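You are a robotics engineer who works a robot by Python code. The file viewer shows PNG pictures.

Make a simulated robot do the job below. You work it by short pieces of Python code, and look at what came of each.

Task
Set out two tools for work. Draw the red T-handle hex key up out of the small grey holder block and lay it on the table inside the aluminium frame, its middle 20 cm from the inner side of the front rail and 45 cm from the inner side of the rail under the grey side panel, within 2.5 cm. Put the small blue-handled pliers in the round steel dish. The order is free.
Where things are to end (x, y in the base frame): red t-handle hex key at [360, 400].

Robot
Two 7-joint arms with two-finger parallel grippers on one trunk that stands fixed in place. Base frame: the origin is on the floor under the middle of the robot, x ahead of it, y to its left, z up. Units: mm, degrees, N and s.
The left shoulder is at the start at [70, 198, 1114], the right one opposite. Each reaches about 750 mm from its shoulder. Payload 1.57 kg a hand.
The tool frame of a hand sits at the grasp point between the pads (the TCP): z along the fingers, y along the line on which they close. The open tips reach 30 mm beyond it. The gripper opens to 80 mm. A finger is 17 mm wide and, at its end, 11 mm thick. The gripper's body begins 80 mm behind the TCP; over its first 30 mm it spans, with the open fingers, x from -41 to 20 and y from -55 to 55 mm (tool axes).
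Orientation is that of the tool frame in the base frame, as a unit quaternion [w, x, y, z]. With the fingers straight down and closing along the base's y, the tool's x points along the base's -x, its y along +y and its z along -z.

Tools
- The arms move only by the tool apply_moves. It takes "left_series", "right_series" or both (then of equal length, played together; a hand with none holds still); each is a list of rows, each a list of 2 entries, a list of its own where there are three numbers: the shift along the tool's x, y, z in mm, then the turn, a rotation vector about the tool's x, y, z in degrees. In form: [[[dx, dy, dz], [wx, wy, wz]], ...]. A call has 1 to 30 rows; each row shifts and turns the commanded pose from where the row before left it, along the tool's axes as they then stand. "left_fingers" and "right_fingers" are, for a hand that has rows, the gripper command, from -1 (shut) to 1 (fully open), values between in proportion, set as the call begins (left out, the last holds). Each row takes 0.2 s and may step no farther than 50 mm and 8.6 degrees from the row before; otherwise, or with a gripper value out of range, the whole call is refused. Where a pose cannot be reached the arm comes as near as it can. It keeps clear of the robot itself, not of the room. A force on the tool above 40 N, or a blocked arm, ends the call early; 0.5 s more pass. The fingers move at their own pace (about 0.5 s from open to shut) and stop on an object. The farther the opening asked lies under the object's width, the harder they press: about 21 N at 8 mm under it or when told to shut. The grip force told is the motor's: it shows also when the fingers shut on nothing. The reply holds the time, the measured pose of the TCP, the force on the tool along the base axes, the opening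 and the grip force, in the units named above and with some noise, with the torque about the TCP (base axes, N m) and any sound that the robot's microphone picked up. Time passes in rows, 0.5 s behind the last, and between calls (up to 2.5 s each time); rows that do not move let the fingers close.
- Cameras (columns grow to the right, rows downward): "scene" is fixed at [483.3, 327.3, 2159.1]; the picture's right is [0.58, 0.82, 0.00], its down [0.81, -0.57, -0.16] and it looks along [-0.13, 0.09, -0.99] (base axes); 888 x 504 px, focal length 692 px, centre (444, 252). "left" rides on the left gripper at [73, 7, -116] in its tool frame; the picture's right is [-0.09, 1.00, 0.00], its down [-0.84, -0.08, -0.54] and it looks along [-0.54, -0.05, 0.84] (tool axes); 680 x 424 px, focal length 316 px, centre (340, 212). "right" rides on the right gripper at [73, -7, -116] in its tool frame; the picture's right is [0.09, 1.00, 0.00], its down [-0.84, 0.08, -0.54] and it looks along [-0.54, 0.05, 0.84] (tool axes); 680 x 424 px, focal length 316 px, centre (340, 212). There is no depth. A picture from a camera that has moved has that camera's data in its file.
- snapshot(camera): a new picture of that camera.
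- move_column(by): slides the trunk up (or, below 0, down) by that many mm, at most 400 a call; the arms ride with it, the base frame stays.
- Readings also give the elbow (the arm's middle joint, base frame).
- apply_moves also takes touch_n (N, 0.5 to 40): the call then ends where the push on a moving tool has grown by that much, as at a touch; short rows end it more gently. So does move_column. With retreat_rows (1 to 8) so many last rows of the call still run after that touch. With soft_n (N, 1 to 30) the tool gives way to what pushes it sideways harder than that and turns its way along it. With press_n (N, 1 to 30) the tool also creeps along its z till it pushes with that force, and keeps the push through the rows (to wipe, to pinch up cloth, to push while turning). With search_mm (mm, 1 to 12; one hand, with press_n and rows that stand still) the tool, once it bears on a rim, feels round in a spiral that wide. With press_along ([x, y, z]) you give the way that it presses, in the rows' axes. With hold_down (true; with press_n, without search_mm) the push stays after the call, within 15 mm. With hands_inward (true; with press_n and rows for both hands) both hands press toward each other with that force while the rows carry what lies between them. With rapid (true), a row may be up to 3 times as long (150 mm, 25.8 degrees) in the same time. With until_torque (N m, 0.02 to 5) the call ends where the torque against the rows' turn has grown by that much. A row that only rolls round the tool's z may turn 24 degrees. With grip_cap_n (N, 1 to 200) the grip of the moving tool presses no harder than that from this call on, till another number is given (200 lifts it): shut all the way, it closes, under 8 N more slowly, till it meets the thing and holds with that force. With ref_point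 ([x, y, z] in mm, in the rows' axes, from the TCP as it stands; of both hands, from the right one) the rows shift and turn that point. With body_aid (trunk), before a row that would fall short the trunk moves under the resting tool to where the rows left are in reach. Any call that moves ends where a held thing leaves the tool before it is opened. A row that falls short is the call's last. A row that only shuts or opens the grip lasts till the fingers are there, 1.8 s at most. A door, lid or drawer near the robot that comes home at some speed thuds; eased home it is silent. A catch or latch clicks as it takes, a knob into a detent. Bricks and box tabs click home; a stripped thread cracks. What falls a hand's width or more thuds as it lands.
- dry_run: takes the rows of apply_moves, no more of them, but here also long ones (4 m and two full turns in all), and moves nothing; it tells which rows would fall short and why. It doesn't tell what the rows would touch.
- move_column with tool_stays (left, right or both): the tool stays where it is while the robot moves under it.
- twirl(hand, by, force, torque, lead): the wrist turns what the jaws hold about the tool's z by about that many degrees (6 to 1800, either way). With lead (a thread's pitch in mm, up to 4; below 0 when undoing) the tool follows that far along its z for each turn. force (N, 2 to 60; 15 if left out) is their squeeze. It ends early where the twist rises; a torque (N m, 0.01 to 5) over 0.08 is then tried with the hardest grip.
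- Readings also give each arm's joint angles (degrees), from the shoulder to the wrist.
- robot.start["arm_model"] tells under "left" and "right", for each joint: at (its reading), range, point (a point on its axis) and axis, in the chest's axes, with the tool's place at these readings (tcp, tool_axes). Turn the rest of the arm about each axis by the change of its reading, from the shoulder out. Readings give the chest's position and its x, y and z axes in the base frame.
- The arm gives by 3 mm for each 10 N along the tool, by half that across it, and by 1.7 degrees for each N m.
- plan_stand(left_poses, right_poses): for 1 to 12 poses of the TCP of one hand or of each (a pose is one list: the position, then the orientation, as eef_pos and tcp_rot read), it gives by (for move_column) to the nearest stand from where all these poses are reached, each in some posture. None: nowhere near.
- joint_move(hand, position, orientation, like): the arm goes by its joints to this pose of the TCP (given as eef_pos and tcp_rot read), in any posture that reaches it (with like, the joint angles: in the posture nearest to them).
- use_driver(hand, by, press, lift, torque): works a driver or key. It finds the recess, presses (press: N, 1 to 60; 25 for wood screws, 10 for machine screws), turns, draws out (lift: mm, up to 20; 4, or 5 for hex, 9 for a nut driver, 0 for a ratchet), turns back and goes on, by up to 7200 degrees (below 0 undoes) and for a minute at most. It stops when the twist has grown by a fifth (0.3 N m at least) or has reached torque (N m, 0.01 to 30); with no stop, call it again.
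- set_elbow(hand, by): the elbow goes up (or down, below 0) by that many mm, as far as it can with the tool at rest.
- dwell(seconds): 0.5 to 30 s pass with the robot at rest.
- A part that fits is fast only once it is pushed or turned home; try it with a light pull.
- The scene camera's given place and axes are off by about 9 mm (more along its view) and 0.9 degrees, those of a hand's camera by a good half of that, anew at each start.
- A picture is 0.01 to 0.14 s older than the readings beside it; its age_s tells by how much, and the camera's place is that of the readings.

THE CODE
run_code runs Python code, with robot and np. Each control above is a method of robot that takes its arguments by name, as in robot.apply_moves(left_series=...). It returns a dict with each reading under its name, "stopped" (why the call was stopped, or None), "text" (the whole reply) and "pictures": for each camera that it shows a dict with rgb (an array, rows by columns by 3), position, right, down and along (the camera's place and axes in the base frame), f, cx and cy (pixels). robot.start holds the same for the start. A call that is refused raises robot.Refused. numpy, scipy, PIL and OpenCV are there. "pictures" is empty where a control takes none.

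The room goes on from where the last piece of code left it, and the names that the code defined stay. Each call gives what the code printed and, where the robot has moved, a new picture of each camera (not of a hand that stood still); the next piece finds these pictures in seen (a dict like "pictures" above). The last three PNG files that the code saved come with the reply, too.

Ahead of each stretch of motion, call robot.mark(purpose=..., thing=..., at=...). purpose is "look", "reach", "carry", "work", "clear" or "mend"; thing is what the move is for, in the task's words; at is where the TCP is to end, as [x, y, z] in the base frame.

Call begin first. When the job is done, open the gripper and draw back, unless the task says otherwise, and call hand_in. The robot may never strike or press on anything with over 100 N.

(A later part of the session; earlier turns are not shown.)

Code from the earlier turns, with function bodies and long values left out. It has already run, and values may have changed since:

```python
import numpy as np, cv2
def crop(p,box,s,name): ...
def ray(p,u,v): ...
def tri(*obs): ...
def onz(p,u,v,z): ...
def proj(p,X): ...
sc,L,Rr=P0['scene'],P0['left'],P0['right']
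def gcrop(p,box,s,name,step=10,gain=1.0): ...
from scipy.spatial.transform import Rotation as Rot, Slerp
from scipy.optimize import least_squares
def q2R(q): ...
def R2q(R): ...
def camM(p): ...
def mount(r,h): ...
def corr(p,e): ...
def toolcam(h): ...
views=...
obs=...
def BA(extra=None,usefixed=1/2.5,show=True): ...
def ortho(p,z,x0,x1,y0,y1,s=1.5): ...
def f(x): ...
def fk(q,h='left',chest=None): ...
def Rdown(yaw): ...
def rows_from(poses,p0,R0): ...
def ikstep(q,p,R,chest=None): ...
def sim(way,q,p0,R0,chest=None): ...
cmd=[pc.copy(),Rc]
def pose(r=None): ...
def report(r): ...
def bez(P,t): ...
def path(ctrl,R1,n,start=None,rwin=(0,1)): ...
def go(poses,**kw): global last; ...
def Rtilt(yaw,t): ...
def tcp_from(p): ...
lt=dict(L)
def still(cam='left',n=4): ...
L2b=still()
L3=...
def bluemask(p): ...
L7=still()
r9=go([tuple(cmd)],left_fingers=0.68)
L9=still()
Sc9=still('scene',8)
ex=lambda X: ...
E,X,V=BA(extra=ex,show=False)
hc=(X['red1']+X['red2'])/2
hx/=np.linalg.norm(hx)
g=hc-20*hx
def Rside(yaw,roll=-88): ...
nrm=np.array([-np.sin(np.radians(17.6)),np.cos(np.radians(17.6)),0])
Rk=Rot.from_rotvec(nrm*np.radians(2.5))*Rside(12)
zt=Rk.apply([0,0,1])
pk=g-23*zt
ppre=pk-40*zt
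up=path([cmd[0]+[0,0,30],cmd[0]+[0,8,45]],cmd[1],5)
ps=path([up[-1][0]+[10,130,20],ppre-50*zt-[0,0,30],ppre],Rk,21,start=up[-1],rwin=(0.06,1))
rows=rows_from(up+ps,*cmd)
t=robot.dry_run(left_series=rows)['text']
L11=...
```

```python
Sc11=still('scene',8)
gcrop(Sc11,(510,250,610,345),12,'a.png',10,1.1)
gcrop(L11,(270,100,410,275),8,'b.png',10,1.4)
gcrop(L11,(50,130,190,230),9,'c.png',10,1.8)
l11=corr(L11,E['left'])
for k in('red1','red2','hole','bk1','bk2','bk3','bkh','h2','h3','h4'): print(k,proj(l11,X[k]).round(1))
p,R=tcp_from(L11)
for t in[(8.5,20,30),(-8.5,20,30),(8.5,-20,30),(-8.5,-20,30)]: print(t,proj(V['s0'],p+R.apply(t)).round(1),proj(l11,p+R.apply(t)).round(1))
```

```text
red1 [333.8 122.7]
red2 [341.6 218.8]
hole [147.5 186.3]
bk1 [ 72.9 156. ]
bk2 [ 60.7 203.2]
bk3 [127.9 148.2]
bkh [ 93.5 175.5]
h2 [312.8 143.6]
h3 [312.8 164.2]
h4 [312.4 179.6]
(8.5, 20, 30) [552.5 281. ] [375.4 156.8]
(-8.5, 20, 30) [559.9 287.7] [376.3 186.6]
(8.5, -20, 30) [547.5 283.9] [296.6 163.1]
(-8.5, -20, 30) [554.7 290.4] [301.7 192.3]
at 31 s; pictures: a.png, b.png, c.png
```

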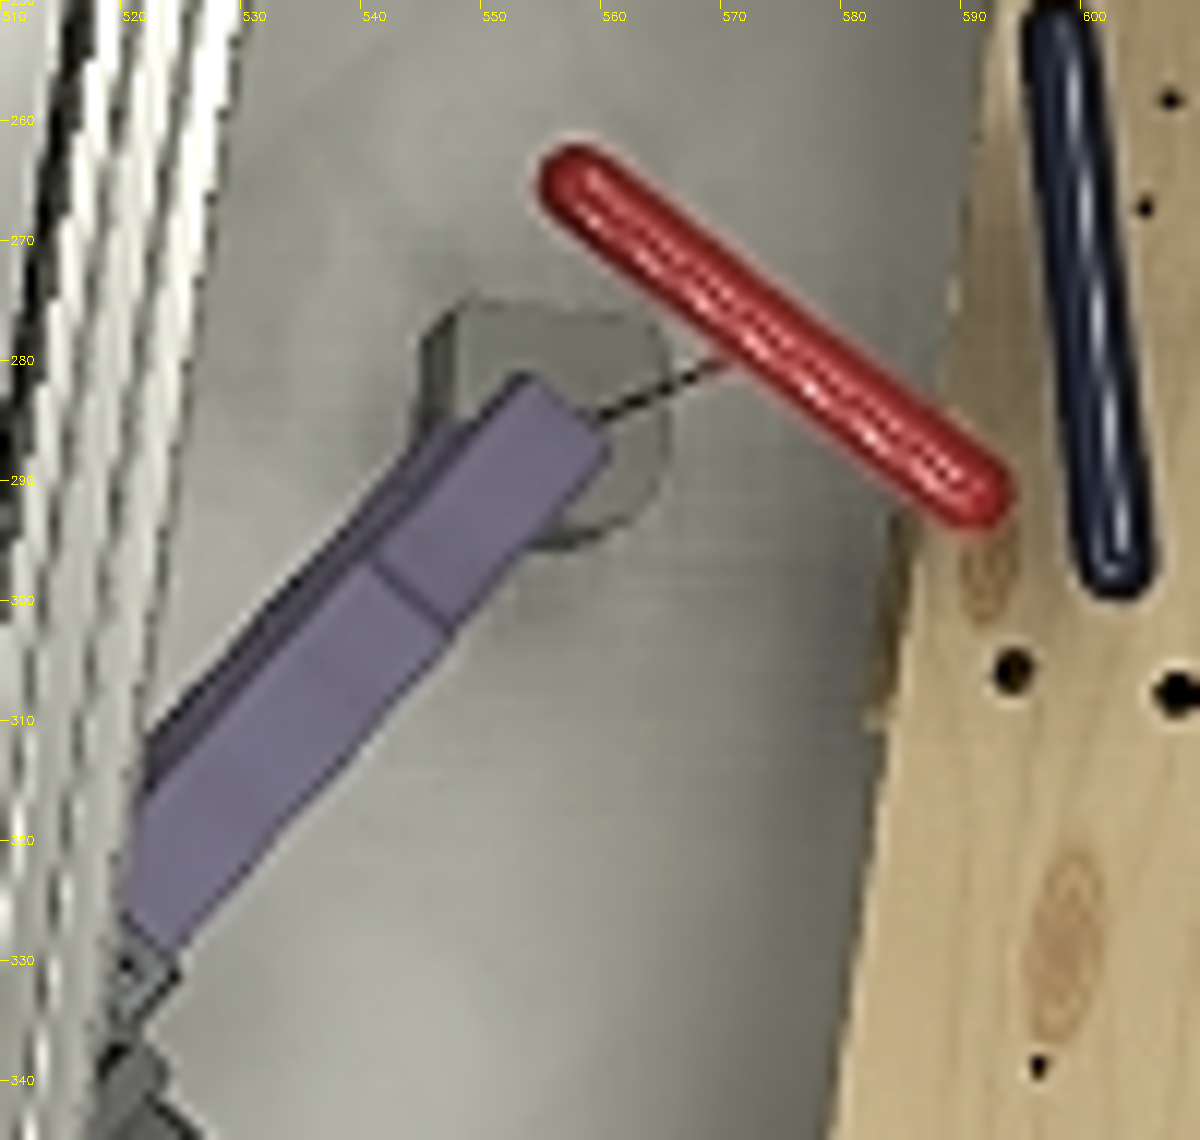

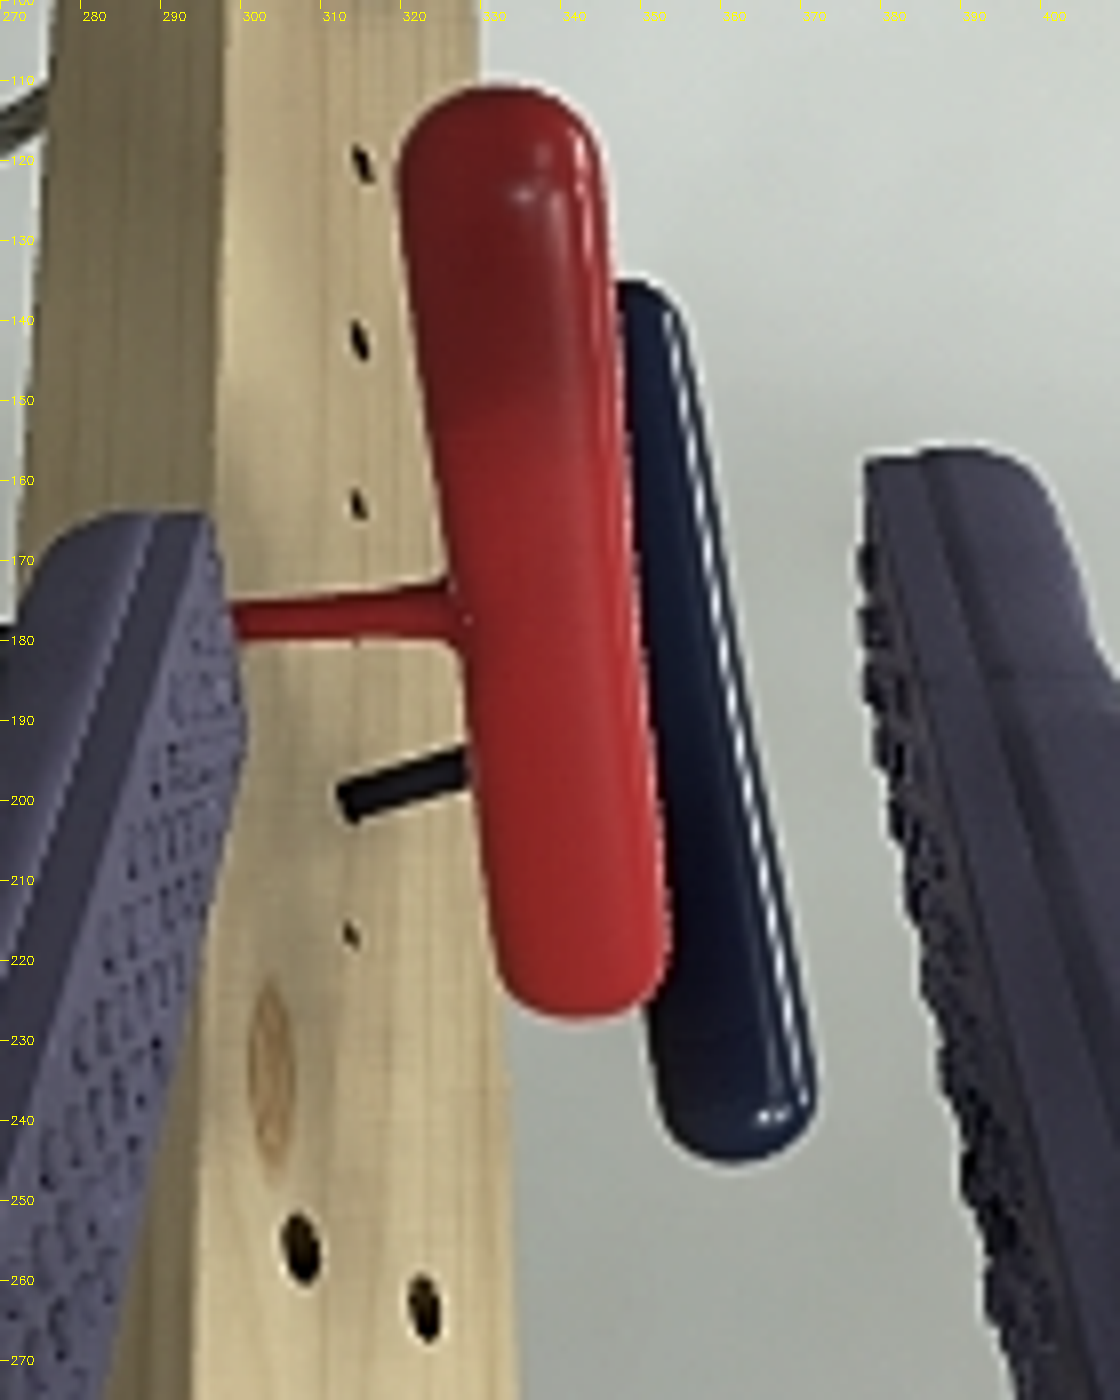

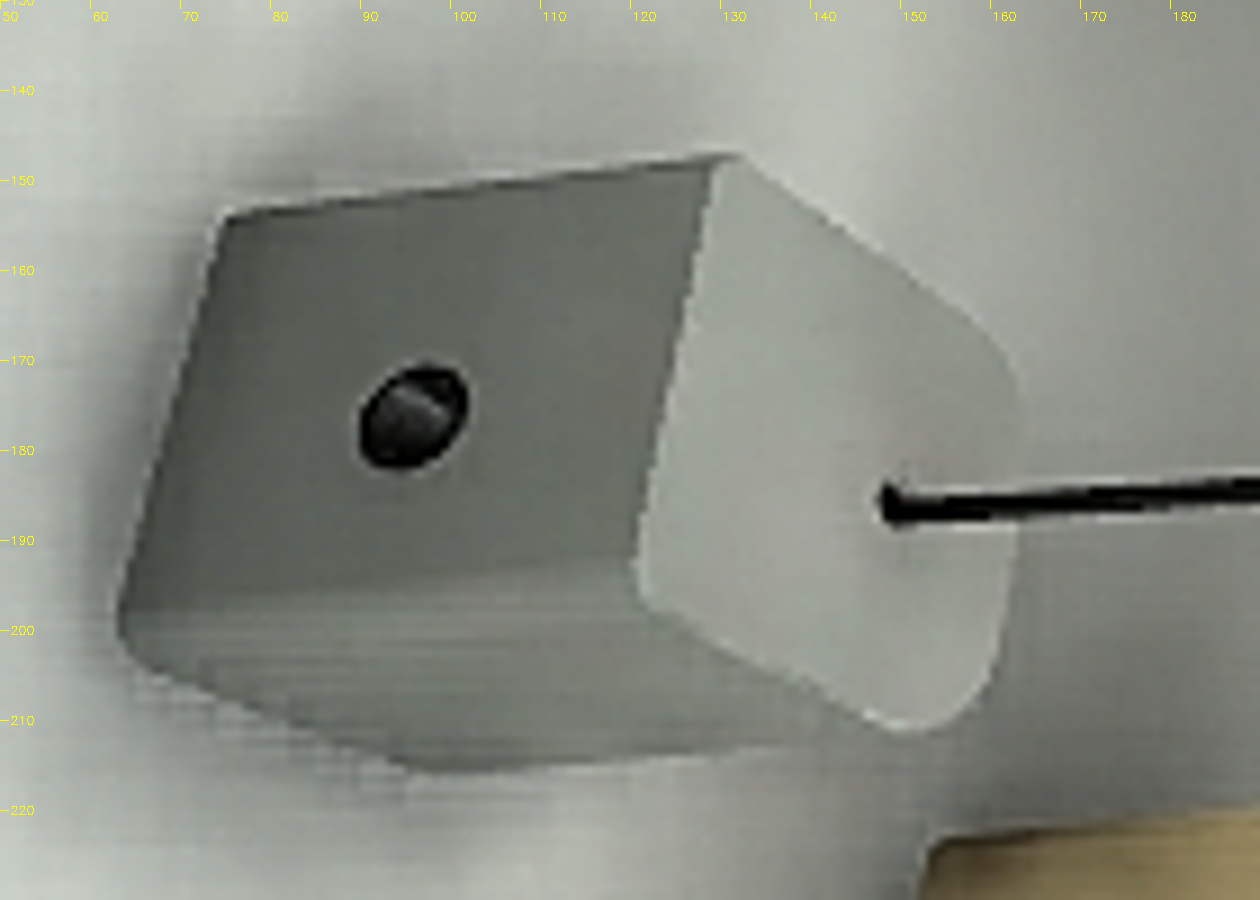

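```python
views['l11']=('left',L11)
for k,uv in dict(red1=(332.7,122),red2=(342.4,217.5),hole=(149.3,185.8),bkh=(96,176.3),bk1=(74.7,154),bk3=(129.8,147.3),h1=(315.3,120.5),h2=(314.9,142.5),h3=(314.7,163)).items(): obs[k]['l11']=uv
E,X,V=BA(extra=ex,show=False);print({k:X[k].round(1) for k in('dish','hole','bk1','red1','red2')})
hc=(X['red1']+X['red2'])/2;hx=X['red2']-X['red1'];hx/=np.linalg.norm(hx);sh=hc-X['hole'];print(hc,hx,sh);sh/=np.linalg.norm(sh)
g=hc-17*hx
p,R=tcp_from(L11);print('g in tool',R.inv().apply(g-p),'hx',R.inv().apply(hx),'shaft',R.inv().apply(sh),proj(V['l11'],g))
d=g-(p+R.apply([0,0,24]));pk=cmd[0]+d;print(d,pk)
robot.mark(purpose='reach',thing='red T-handle hex key',at=pk.tolist())
r12=go(path([pk],cmd[1],7),left_fingers=-0.25)
L12=still();print(tcp_from(L12)[0]);Sc12=still('scene',8)
gcrop(Sc12,(530,240,610,320),14,'a.png',10,1.1);gcrop(L12,(270,120,410,280),8,'b.png',10,1.4)
```

```text
{'dish': array([402. , 191.1, 792.9]), 'hole': array([482.4, 622.3, 819.7]), 'bk1': array([455.7, 618.3, 779.9]), 'red1': array([454.7, 613.9, 950.2]), 'red2': array([523.1, 635.1, 946.5])}
[488.87357325 624.52852651 948.3587606 ] [ 0.95396027  0.29529024 -0.05256874] [  6.49898385   2.20615058 128.6433098 ]
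g in tool [-1.0753638  -1.19196099 64.80949545] hx [-0.99541512 -0.0061715   0.0954497 ] shaft [-0.00965753  0.99953617 -0.02888203] [335.95200651 151.47459102]
[-7.34290979 40.08608098 -2.67953077] [476.00522825 596.7201625  949.29335349]
stopped None t 33.1
  left_eef_pos [477.9, 597.0, 952.9]
  left_tcp_rot [-0.087, -0.059, 0.718, 0.689]
  left_contact_force [-0.1, 0.3, -0.5]
  left_wrist_torque [0.01, 0.01, 0.0]
  left_width 30.2
  left_finger_force 0.1
  left_joint angles [59.1, 47.9, -79.3, 50.3, -0.5, -102.0, 21.3]
  left_elbow [234.6, 365.4, 1022.3]
  chest position [2.8, 2.6, 1114.7]
  right_eef_pos [327.6, 49.4, 1094.6]
 + left joints allow a turn about the tool's z of [210.0, -160.0]
  meas-cmd [1.9 0.3 3.6] [ 0.14  0.04 -0.2 ]
[478.24900386 597.7570972  951.04246885]
at 33 s; pictures: scene, left, a.png, b.png
```

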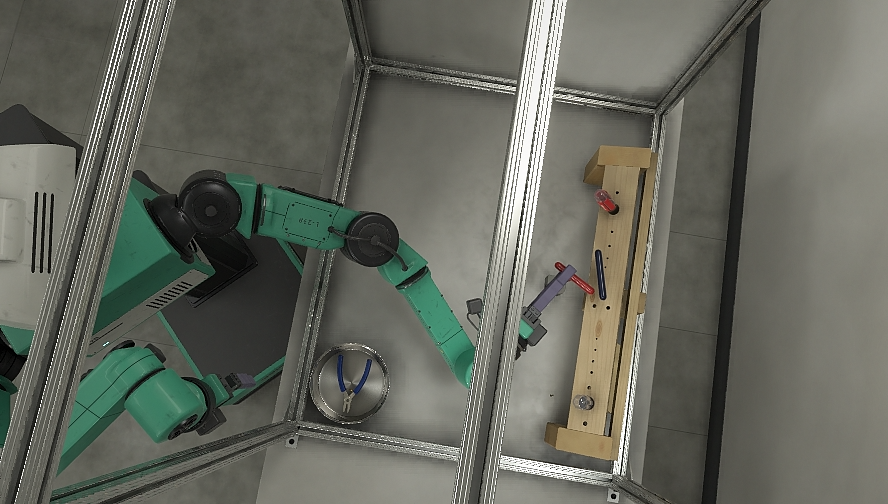

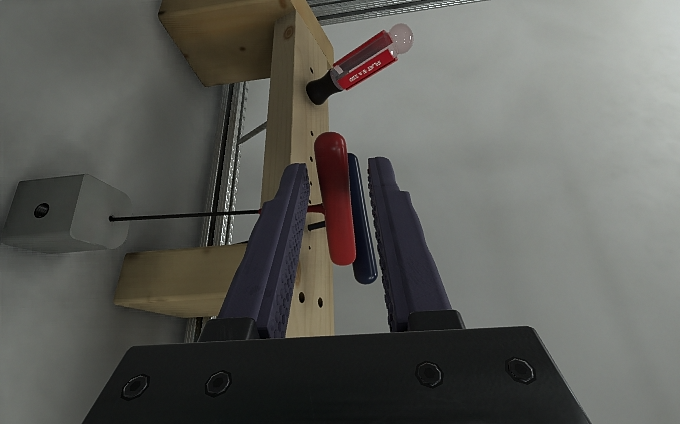

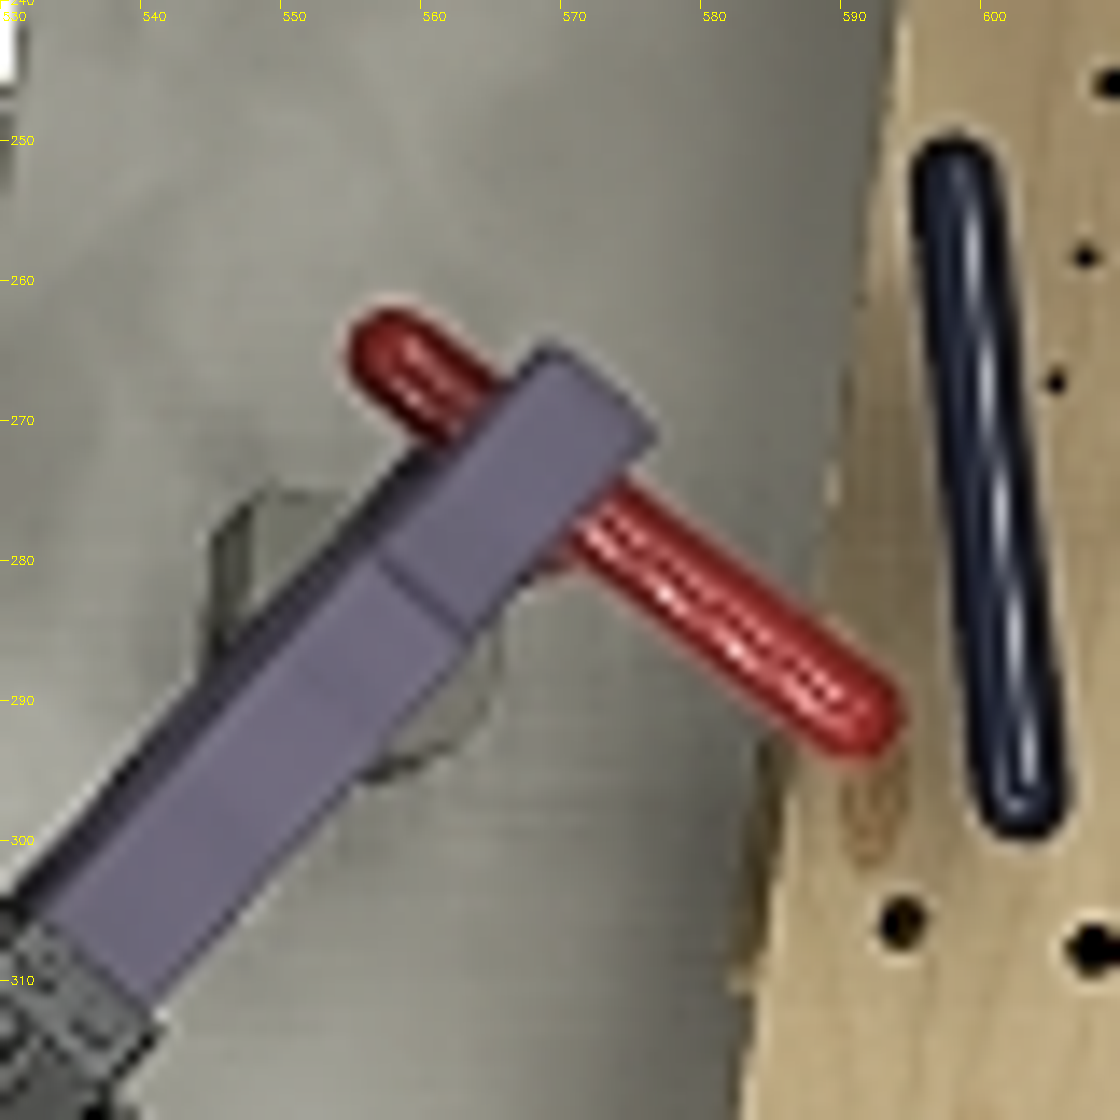

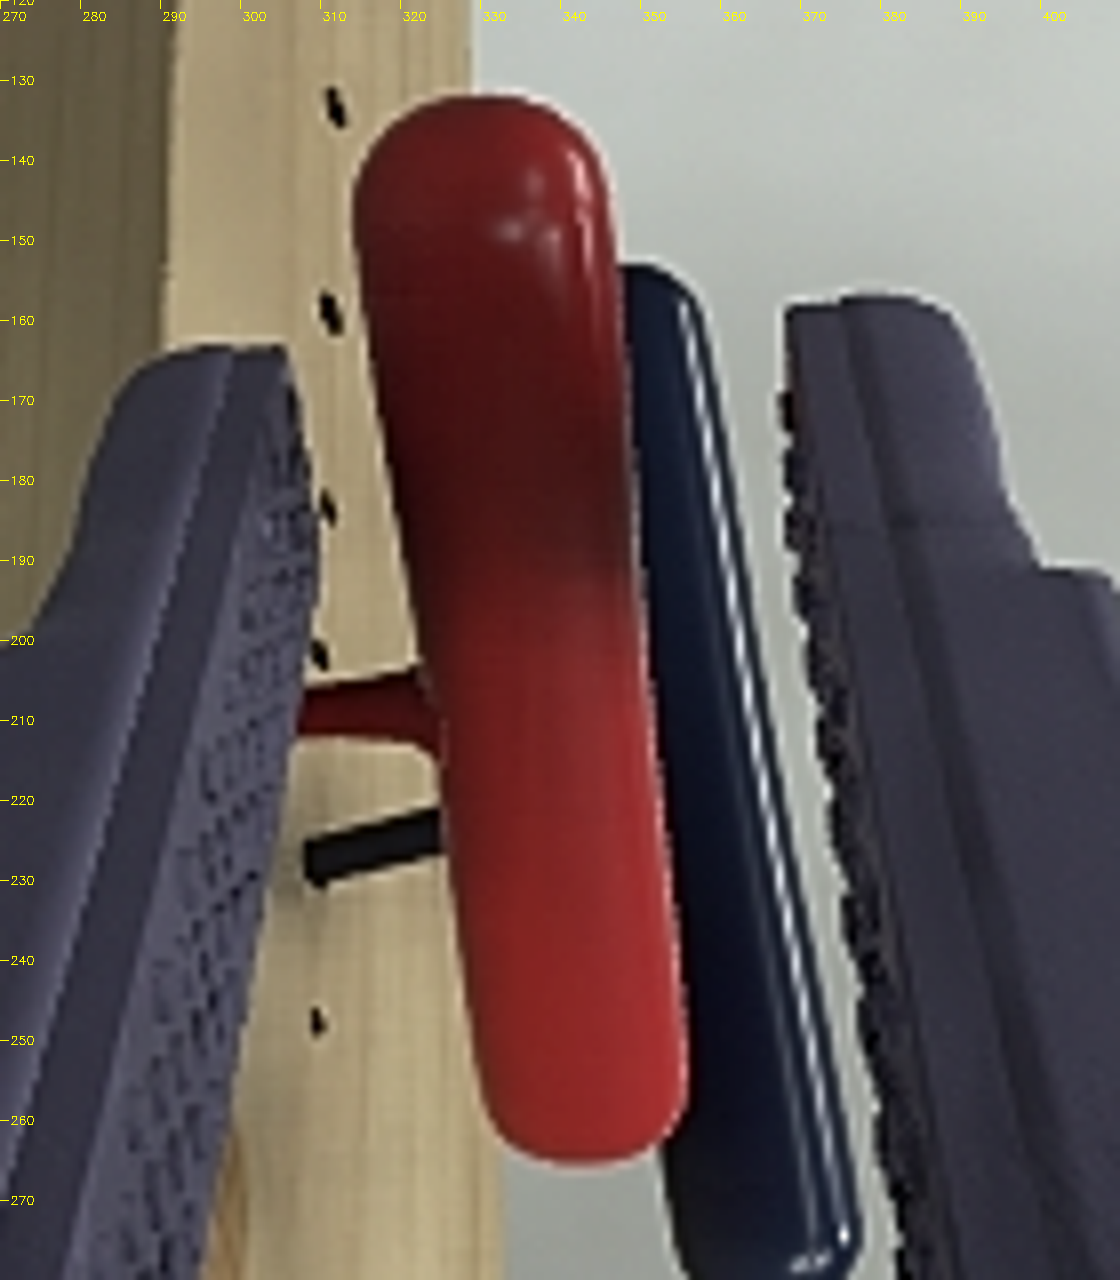

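```python
nk=np.cross(sh,hx);nk/=np.linalg.norm(nk)
pr=[(onz(V['s0'],*uv,970)-hc) for uv in((569.3,264.7),(576.8,271.2))];print([(round(q@nk,1),round(q@hx,1)) for q in pr])
p,R=tcp_from(L12);print('g in tool',R.inv().apply(g-p))
back=float(np.clip(np.mean([q@nk for q in pr])-6.3,-1,1.5));print(back)
pk=cmd[0]+cmd[1].apply([0,-1.3,-back])
robot.mark(purpose='reach',thing='red T-handle hex key',at=pk.tolist())
r13=go([(pk,cmd[1])]*7,left_fingers=-1,grip_cap_n=14)
L13=still();print(tcp_from(L13)[0]);Sc13=still('scene',8)
gcrop(Sc13,(530,240,610,320),12,'a.png',10,1.1);gcrop(L13,(0,110,410,290),4,'b.png',20,1.4)
```

```text
[(np.float64(8.0), np.float64(-23.6)), (np.float64(6.7), np.float64(-6.9))]
g in tool [ 1.00166783 -1.01348659 22.48511076]
1.0443803200733734
stopped None t 34.6
  left_eef_pos [477.4, 596.1, 951.7]
  left_tcp_rot [-0.088, -0.059, 0.717, 0.689]
  left_contact_force [0.5, 0.2, 0.0]
  left_wrist_torque [0.05, -0.05, -0.02]
  left_width 14.5
  left_finger_force 11.3
  left_joint angles [58.8, 48.1, -79.2, 51.0, -0.7, -102.6, 21.5]
  left_elbow [232.4, 365.5, 1025.3]
  chest position [2.9, 2.7, 1114.7]
  right_eef_pos [327.6, 49.5, 1094.5]
 + left_mean force [0.13, -0.15, 0.09]
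 + right_mean force [0.28, -0.06, -0.16]
 + left joints allow a turn about the tool's z of [210.0, -160.0]
  meas-cmd [1.2 0.5 3.7] [ 0.21  0.13 -0.11]
[476.55636526 594.8860235  950.5592747 ]
at 35 s; pictures: scene, left, a.png, b.png
```

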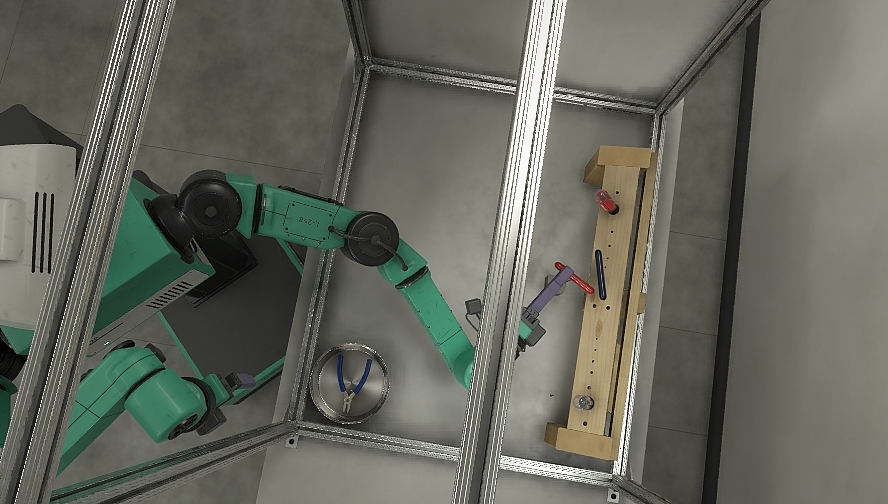

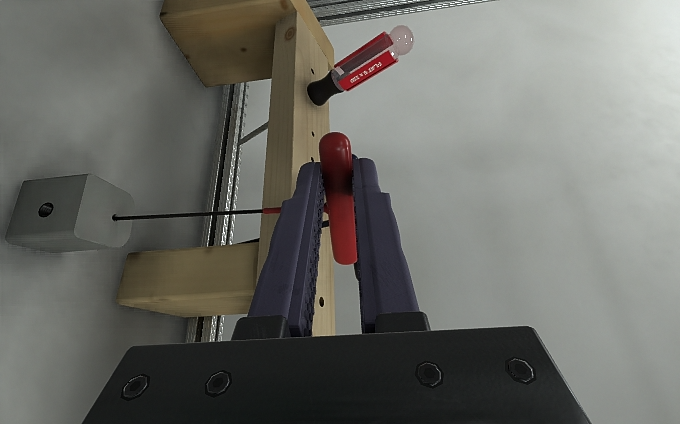

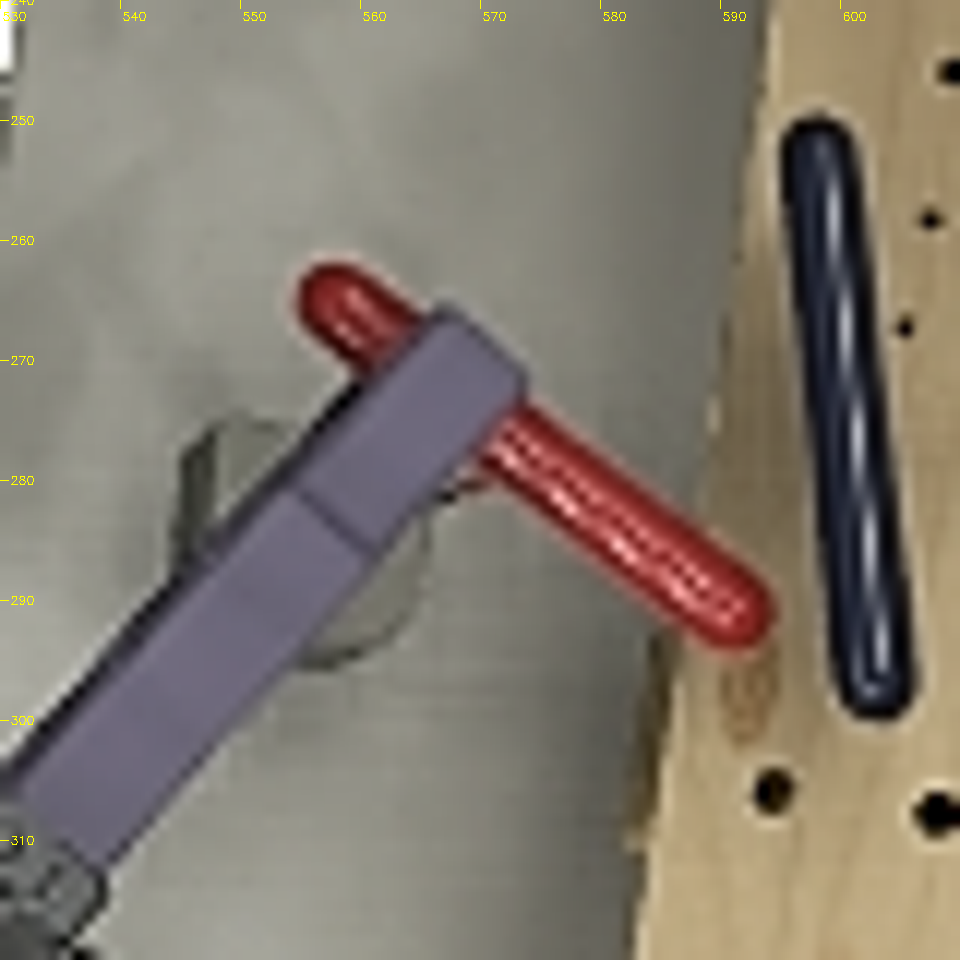

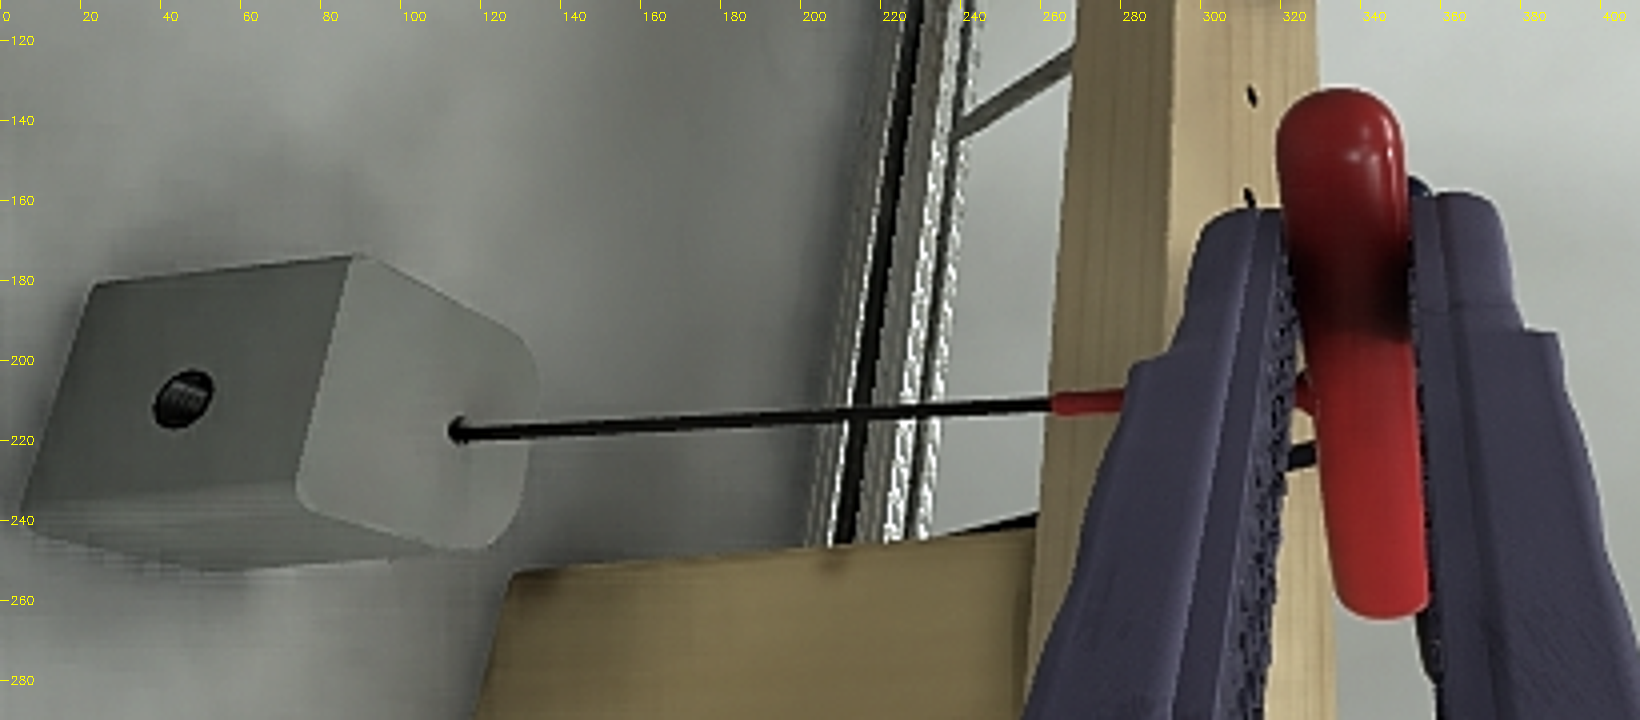

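```python
ud=(sh+[0,0,1]);ud/=np.linalg.norm(ud);p_grip=cmd[0].copy()
robot.mark(purpose='work',thing='red T-handle hex key',at=(p_grip+52*ud).tolist())
r14=go(path([p_grip+16*ud],cmd[1],5),touch_n=5)
L14=still();l14=corr(L14,E['left'])
uv=proj(l14,X['bk3']);print('pred',uv,proj(corr(L13,E['left']),X['bk3']))
# if the block rode along, it would not have moved in the hand picture
gr=lambda p:cv2.GaussianBlur(p['rgb'].mean(2).astype(np.float32),(0,0),1)[165:262,0:140]
cc=np.corrcoef(gr(L13).ravel(),gr(L14).ravel())[0,1];print('same place in picture?',cc)
if cc<0.8 and not r14['stopped']:
    r15=go(path([p_grip+52*ud],cmd[1],7))
    L15=still();l15=corr(L15,E['left']);print(proj(l15,X['bk3']),proj(l15,X['hole']))
    gcrop(L15,(0,110,410,290),4,'b.png',20,1.6)
    Sc15=still('scene',8);gcrop(Sc15,(530,240,610,320),12,'c.png',10,1.1)
gcrop(L14,(0,110,410,290),4,'a.png',20,1.4)
```

```text
stopped None t 36.0
  left_eef_pos [478.0, 594.6, 965.8]
  left_tcp_rot [-0.087, -0.058, 0.716, 0.69]
  left_contact_force [0.0, -0.6, -0.2]
  left_wrist_torque [-0.02, -0.05, 0.03]
  left_width 14.5
  left_finger_force 11.7
  left_joint angles [60.1, 49.3, -78.5, 53.0, -1.3, -103.6, 19.4]
  left_elbow [230.2, 370.8, 1028.1]
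  chest position [2.8, 2.7, 1114.7]
  right_eef_pos [327.6, 49.5, 1094.6]
 + left joints allow a turn about the tool's z of [200.0, -160.0]
  meas-cmd [ 1.4 -1.2  1.8] [ 0.37  0.14 -0.28]
pred [ 62.22118005 174.02390853] [ 88.78071772 175.12926208]
same place in picture? 0.5011336529796372
stopped None t 37.7
  left_eef_pos [476.7, 594.1, 1003.2]
  left_tcp_rot [-0.088, -0.059, 0.717, 0.689]
  left_contact_force [0.3, -0.4, -0.3]
  left_wrist_torque [0.0, 0.0, 0.0]
  left_width 14.5
  left_finger_force 11.6
  left_joint angles [62.8, 52.2, -76.9, 57.9, -2.7, -105.8, 14.8]
  left_elbow [227.8, 378.5, 1040.2]
  chest position [2.7, 2.7, 1114.7]
  right_eef_pos [327.5, 49.5, 1094.6]
 + left joints allow a turn about the tool's z of [200.0, -170.0]
  meas-cmd [-0.8 -2.   3.2] [ 0.21  0.13 -0.11]
[  4.31223828 181.68134699] [ 35.49784884 223.27508966]
at 38 s; pictures: scene, left, b.png, c.png, a.png
```

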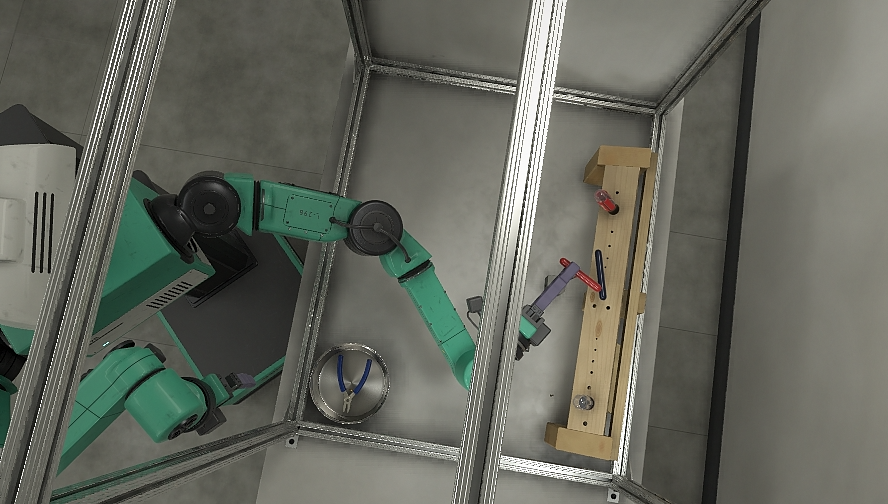

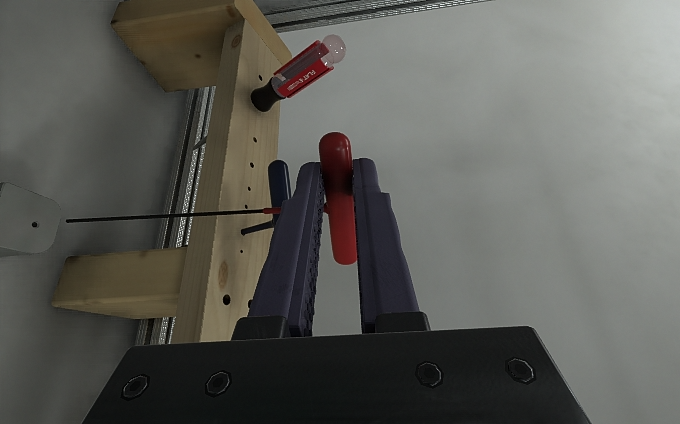

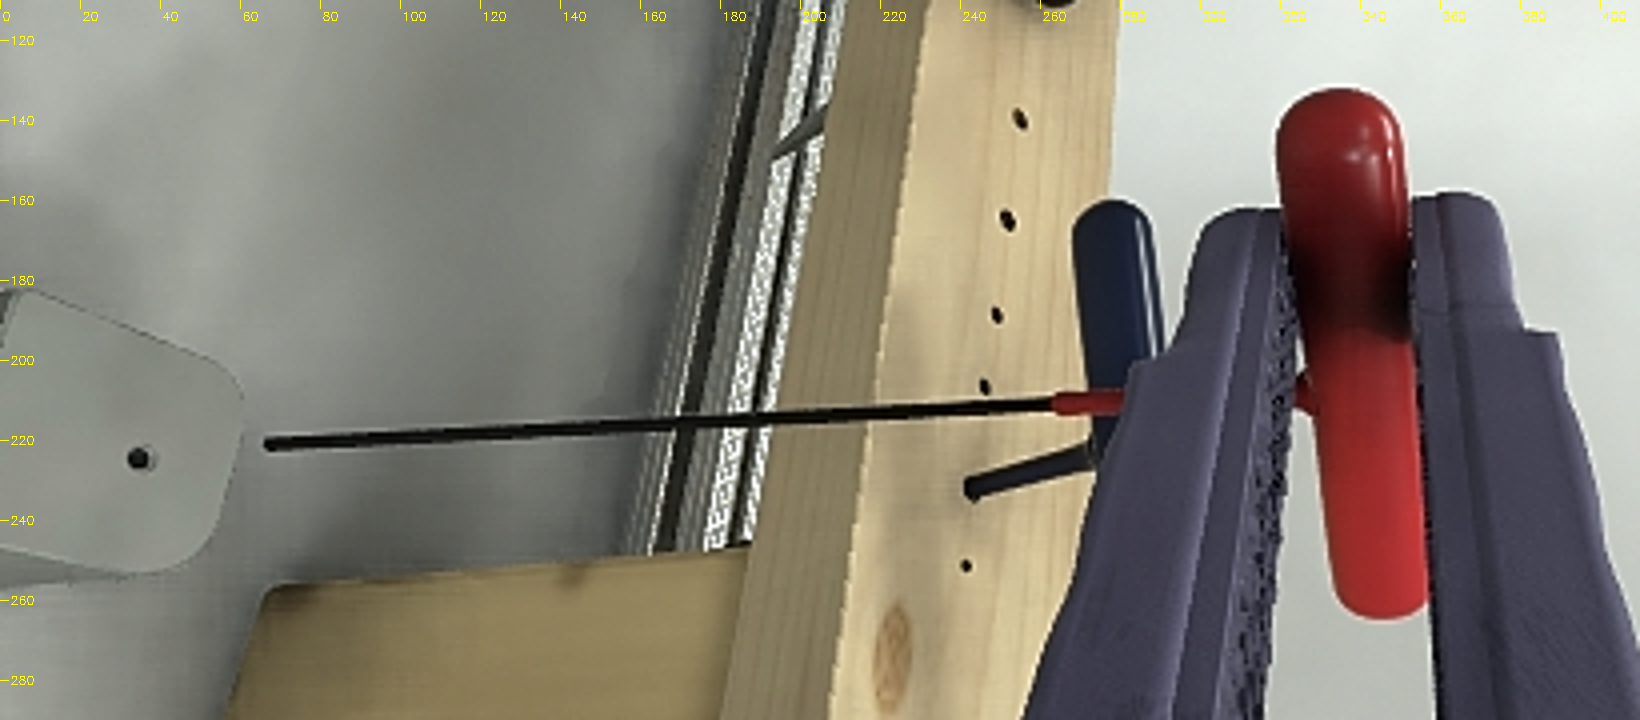

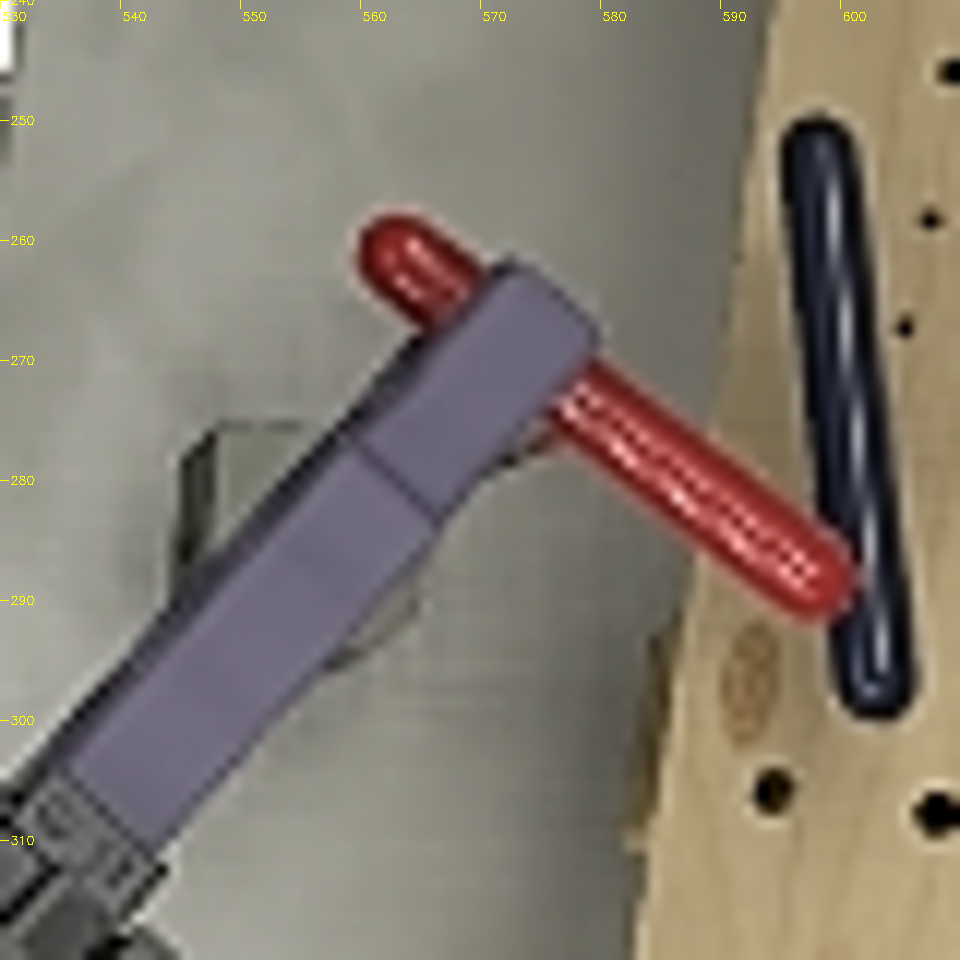

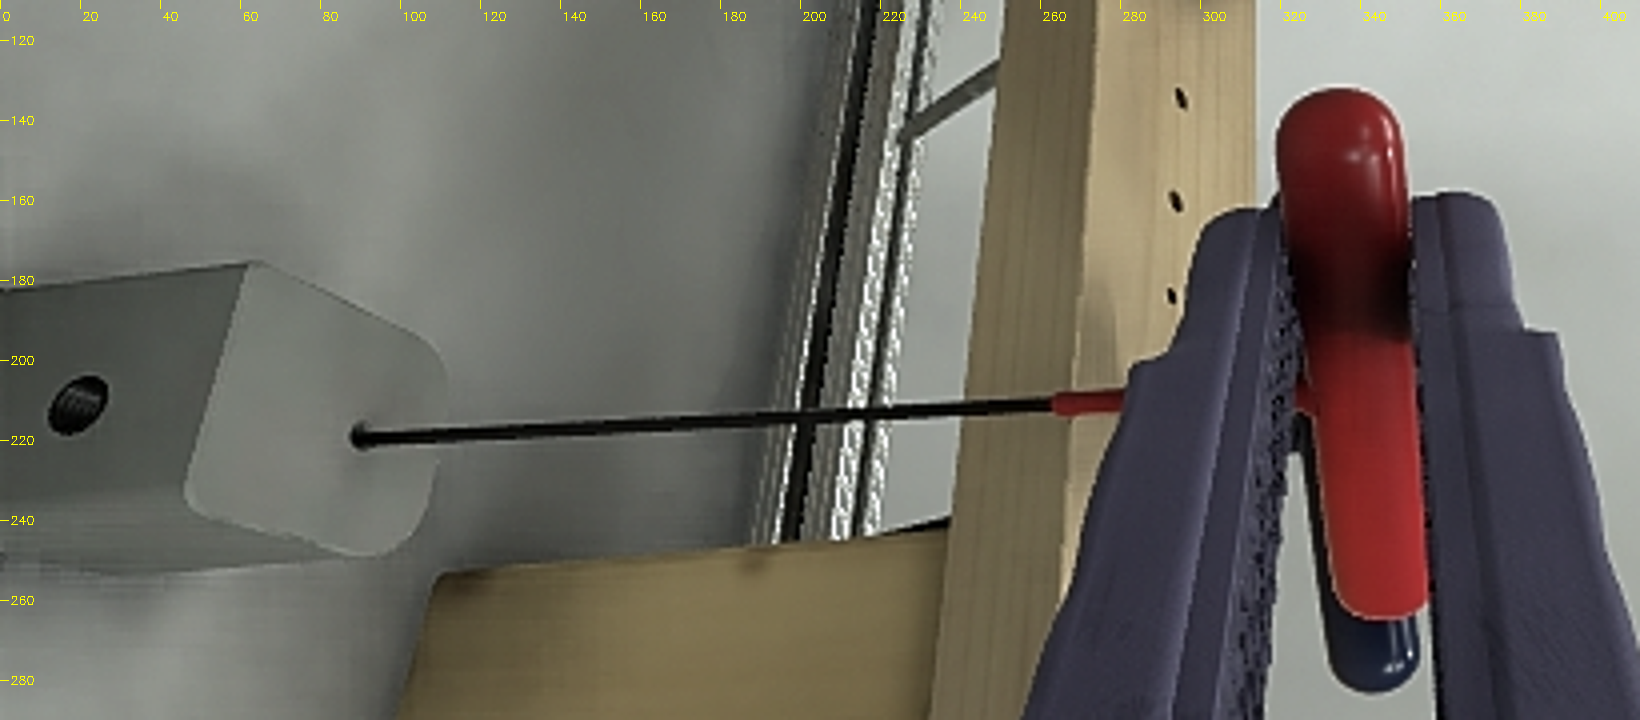

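```python
p13,R13=tcp_from(L13);p13=(p13+np.array(r13['left_eef_pos']))/2
Hc=R13.inv().apply(hc-p13);Hc[1]=0;Ho=R13.inv().apply(X['hole']-p13);Hx=R13.inv().apply(hx)
Sd=(Ho-Hc)/np.linalg.norm(Ho-Hc);ltc=corr(lt,E['left'])
Ls=least_squares(lambda t:proj(ltc,Hc+t[0]*Sd)-[66,221],[160]);Lk=Ls.x[0];print(Hc,Ho,Sd,Hx,'len',Lk,Ls.fun,proj(ltc,Hc),proj(ltc,Ho))
Tip=Hc+Lk*Sd;Mid=(Tip+Hc-7.5*Sd)/2
hdg=np.radians(17.6);hw=np.array([np.cos(hdg),np.sin(hdg),0]);sw=np.array([np.sin(hdg),-np.cos(hdg),-np.tan(np.radians(1.2))])
Rl=Rot.align_vectors([sw/np.linalg.norm(sw),hw],[Sd,Hx])[0];print(Rl.as_matrix().round(3))
aim=Mid-6*Sd
pl=np.array([360,400,0.])-Rl.apply(aim);pl[2]=780+6.4-Rl.apply(Hc)[2];print('place',pl)
plh=pl+[0,0,22]
ps=path([cmd[0]+[-25,-50,10],plh+[0,0,110],plh],Rl,22,rwin=(0,0.88))
rows=rows_from(ps,*cmd);print(robot.dry_run(left_series=rows)['text'],max(np.linalg.norm(r[1]) for r in rows))
for p,R in ps: print(p.round(),'tip',(p+R.apply(Tip)).round(),'far end',(p+R.apply(Hc+43*Hx)).round())
q=sim(ps[3::3],r15['left_joint angles'],*cmd)
```

```text
[-17.66604289   0.          26.05523364] [ -16.30676004 -129.89799764   29.651715  ] [ 0.01045965 -0.99956225  0.02767485] [-0.99545825 -0.00716857  0.09492885] len 158.45776317238435 [-0.01211882 -0.24585496] [340.01506293 207.2466449 ] [112.86816588 218.44329599]
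[[-0.946 -0.309  0.093]
 [-0.309  0.951  0.022]
 [-0.095 -0.008 -0.995]]
place [319.88598552 460.18607675 810.66076548]
every row is in reach 7.168436747995474
[ 477.  595. 1000.] tip [481. 619. 840.] far end [530. 637. 996.]
[ 476.  593. 1001.] tip [482. 612. 840.] far end [529. 635. 996.]
[ 473.  589. 1001.] tip [482. 601. 839.] far end [526. 631. 995.]
[ 470.  584. 1001.] tip [482. 585. 839.] far end [523. 625. 993.]
[ 464.  576. 1000.] tip [480. 565. 839.] far end [517. 617. 991.]
[456. 568. 998.] tip [478. 542. 840.] far end [509. 608. 987.]
[446. 557. 995.] tip [473. 516. 841.] far end [500. 596. 982.]
[434. 546. 990.] tip [467. 488. 842.] far end [488. 584. 974.]
[420. 534. 982.] tip [459. 459. 844.] far end [475. 570. 965.]
[405. 522. 973.] tip [450. 431. 846.] far end [460. 555. 953.]
[389. 509. 961.] tip [440. 405. 848.] far end [445. 541. 940.]
[374. 498. 948.] tip [429. 382. 849.] far end [431. 527. 925.]
[360. 488. 933.] tip [419. 362. 849.] far end [417. 515. 910.]
[348. 479. 917.] tip [409. 346. 848.] far end [406. 504. 893.]
[338. 472. 901.] tip [402. 334. 845.] far end [397. 495. 877.]
[330. 467. 886.] tip [396. 326. 840.] far end [390. 489. 861.]
[325. 464. 871.] tip [392. 320. 835.] far end [385. 484. 847.]
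[322. 462. 858.] tip [389. 317. 827.] far end [382. 481. 834.]
[321. 461. 847.] tip [388. 316. 820.] far end [381. 480. 823.]
[320. 460. 839.] tip [387. 315. 812.] far end [380. 479. 815.]
[320. 460. 834.] tip [387. 315. 807.] far end [380. 479. 810.]
[320. 460. 833.] tip [387. 315. 805.] far end [380. 479. 808.]
[ 470.  584. 1001.] [  62.   55.  -71.   66.    3. -109.   14.] e0.000 elbow [ 221.  388. 1045.] wrist [ 513.  382. 1042.] housing end [492. 360. 952.]
[446. 557. 995.] [  59.   62.  -61.   84.   18. -115.   17.] e0.017 elbow [ 195.  409. 1055.] wrist [ 485.  375. 1093.] housing end [ 468.  329. 1012.]
[405. 522. 973.] [  67.   79.  -69.  106.   50. -113.   33.] e0.000 elbow [ 141.  440. 1097.] wrist [ 430.  384. 1130.] housing end [ 397.  315. 1074.]
[360. 488. 933.] [ 66.  97. -68. 120.  72. -97.  40.] e0.000 elbow [  71.  450. 1126.] wrist [ 365.  411. 1128.] housing end [ 328.  329. 1097.]
[330. 467. 886.] [ 65. 108. -76. 125.  83. -77.  37.] e0.000 elbow [  25.  445. 1143.] wrist [ 319.  441. 1094.] housing end [ 288.  352. 1080.]
[321. 461. 847.] [ 64. 110. -82. 124.  85. -67.  34.] e0.000 elbow [  18.  443. 1145.] wrist [ 301.  456. 1056.] housing end [ 276.  365. 1052.]
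[320. 460. 833.] [ 63. 109. -84. 124.  84. -64.  35.] e0.000 elbow [  21.  444. 1144.] wrist [ 300.  456. 1042.] housing end [ 274.  365. 1037.]
at 38 s; pictures: scene
```

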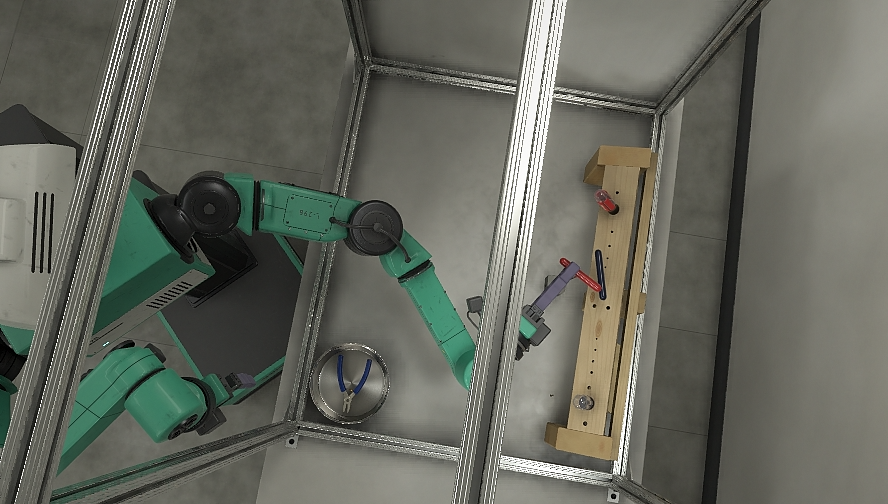

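```python
ps=path([cmd[0]+[-65,-25,3],plh+[0,15,90],plh],Rl,21,rwin=(0,0.88))
rows=rows_from(ps,*cmd);t=robot.dry_run(left_series=rows)['text'];print(t,max(np.linalg.norm(r[1]) for r in rows))
tz=[(p+R.apply(Tip))[2].round() for p,R in ps];print(np.array(tz))
q=sim(ps[3::2],r15['left_joint angles'],*cmd)
if t.startswith('every') and min(tz[:8])>830 and min(tz)>800:
    robot.mark(purpose='carry',thing='red T-handle hex key',at=pl.tolist())
    r16=go(ps)
    L16=still();Sc16=still('scene',8);print(tcp_from(L16)[0])
    gcrop(L16,(0,110,410,290),4,'a.png',20,1.6);gcrop(Sc16,(360,210,490,360),8,'b.png',10,1.1)
```

```text
every row is in reach 7.504854664142615
[840. 839. 838. 837. 836. 836. 836. 836. 836. 837. 838. 839. 838. 837.
 834. 830. 824. 818. 811. 807. 805.]
[460. 588. 999.] [  61.   58.  -70.   69.    4. -109.   14.] e0.000 elbow [ 211.  396. 1047.] wrist [ 504.  387. 1043.] housing end [482. 363. 953.]
[439. 575. 993.] [  57.   64.  -63.   83.   14. -113.   16.] e0.000 elbow [ 188.  413. 1054.] wrist [ 479.  387. 1076.] housing end [461. 346. 992.]
[411. 556. 980.] [  53.   73.  -56.   97.   32. -115.   24.] e0.000 elbow [ 154.  432. 1071.] wrist [ 445.  391. 1106.] housing end [ 421.  332. 1036.]
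[381. 531. 958.] [  47.   86.  -51.  110.   53. -108.   33.] e0.000 elbow [ 111.  447. 1102.] wrist [ 404.  403. 1123.] housing end [ 370.  330. 1071.]
[355. 505. 929.] [ 47. 100. -53. 119.  71. -93.  39.] e0.000 elbow [  68.  449. 1140.] wrist [ 363.  420. 1120.] housing end [ 326.  339. 1086.]
[335. 484. 897.] [ 48. 108. -60. 123.  82. -78.  38.] e0.000 elbow [  39.  444. 1162.] wrist [ 330.  438. 1102.] housing end [ 297.  351. 1082.]
[325. 470. 868.] [ 49. 111. -66. 124.  87. -67.  35.] e0.000 elbow [  27.  441. 1168.] wrist [ 310.  452. 1077.] housing end [ 282.  362. 1067.]
[321. 463. 846.] [ 48. 112. -70. 124.  88. -61.  34.] e0.000 elbow [  26.  441. 1167.] wrist [ 301.  458. 1055.] housing end [ 276.  367. 1050.]
[320. 460. 834.] [ 48. 111. -72. 124.  87. -59.  35.] e0.000 elbow [  29.  442. 1165.] wrist [ 300.  456. 1043.] housing end [ 273.  365. 1039.]
stopped None t 42.3
  left_eef_pos [321.5, 460.2, 835.6]
  left_tcp_rot [0.046, -0.156, 0.987, 0.007]
  left_contact_force [-0.2, 0.3, -0.4]
  left_wrist_torque [-0.02, -0.01, 0.02]
  left_width 14.5
  left_finger_force 11.5
  left_joint angles [54.4, 110.4, -76.3, 124.4, 85.1, -62.5, 35.1]
  left_elbow [22.7, 442.4, 1156.7]
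  chest position [1.1, 2.3, 1114.3]
  right_eef_pos [327.5, 49.4, 1094.6]
 + left joints allow a turn about the tool's z of [200.0, -130.0]
  meas-cmd [1.6 0.  2.9] [ 0.35  0.23 -0.07]
[319.79040201 460.23848637 835.1432369 ]
at 42 s; pictures: scene, left, a.png, b.png
```

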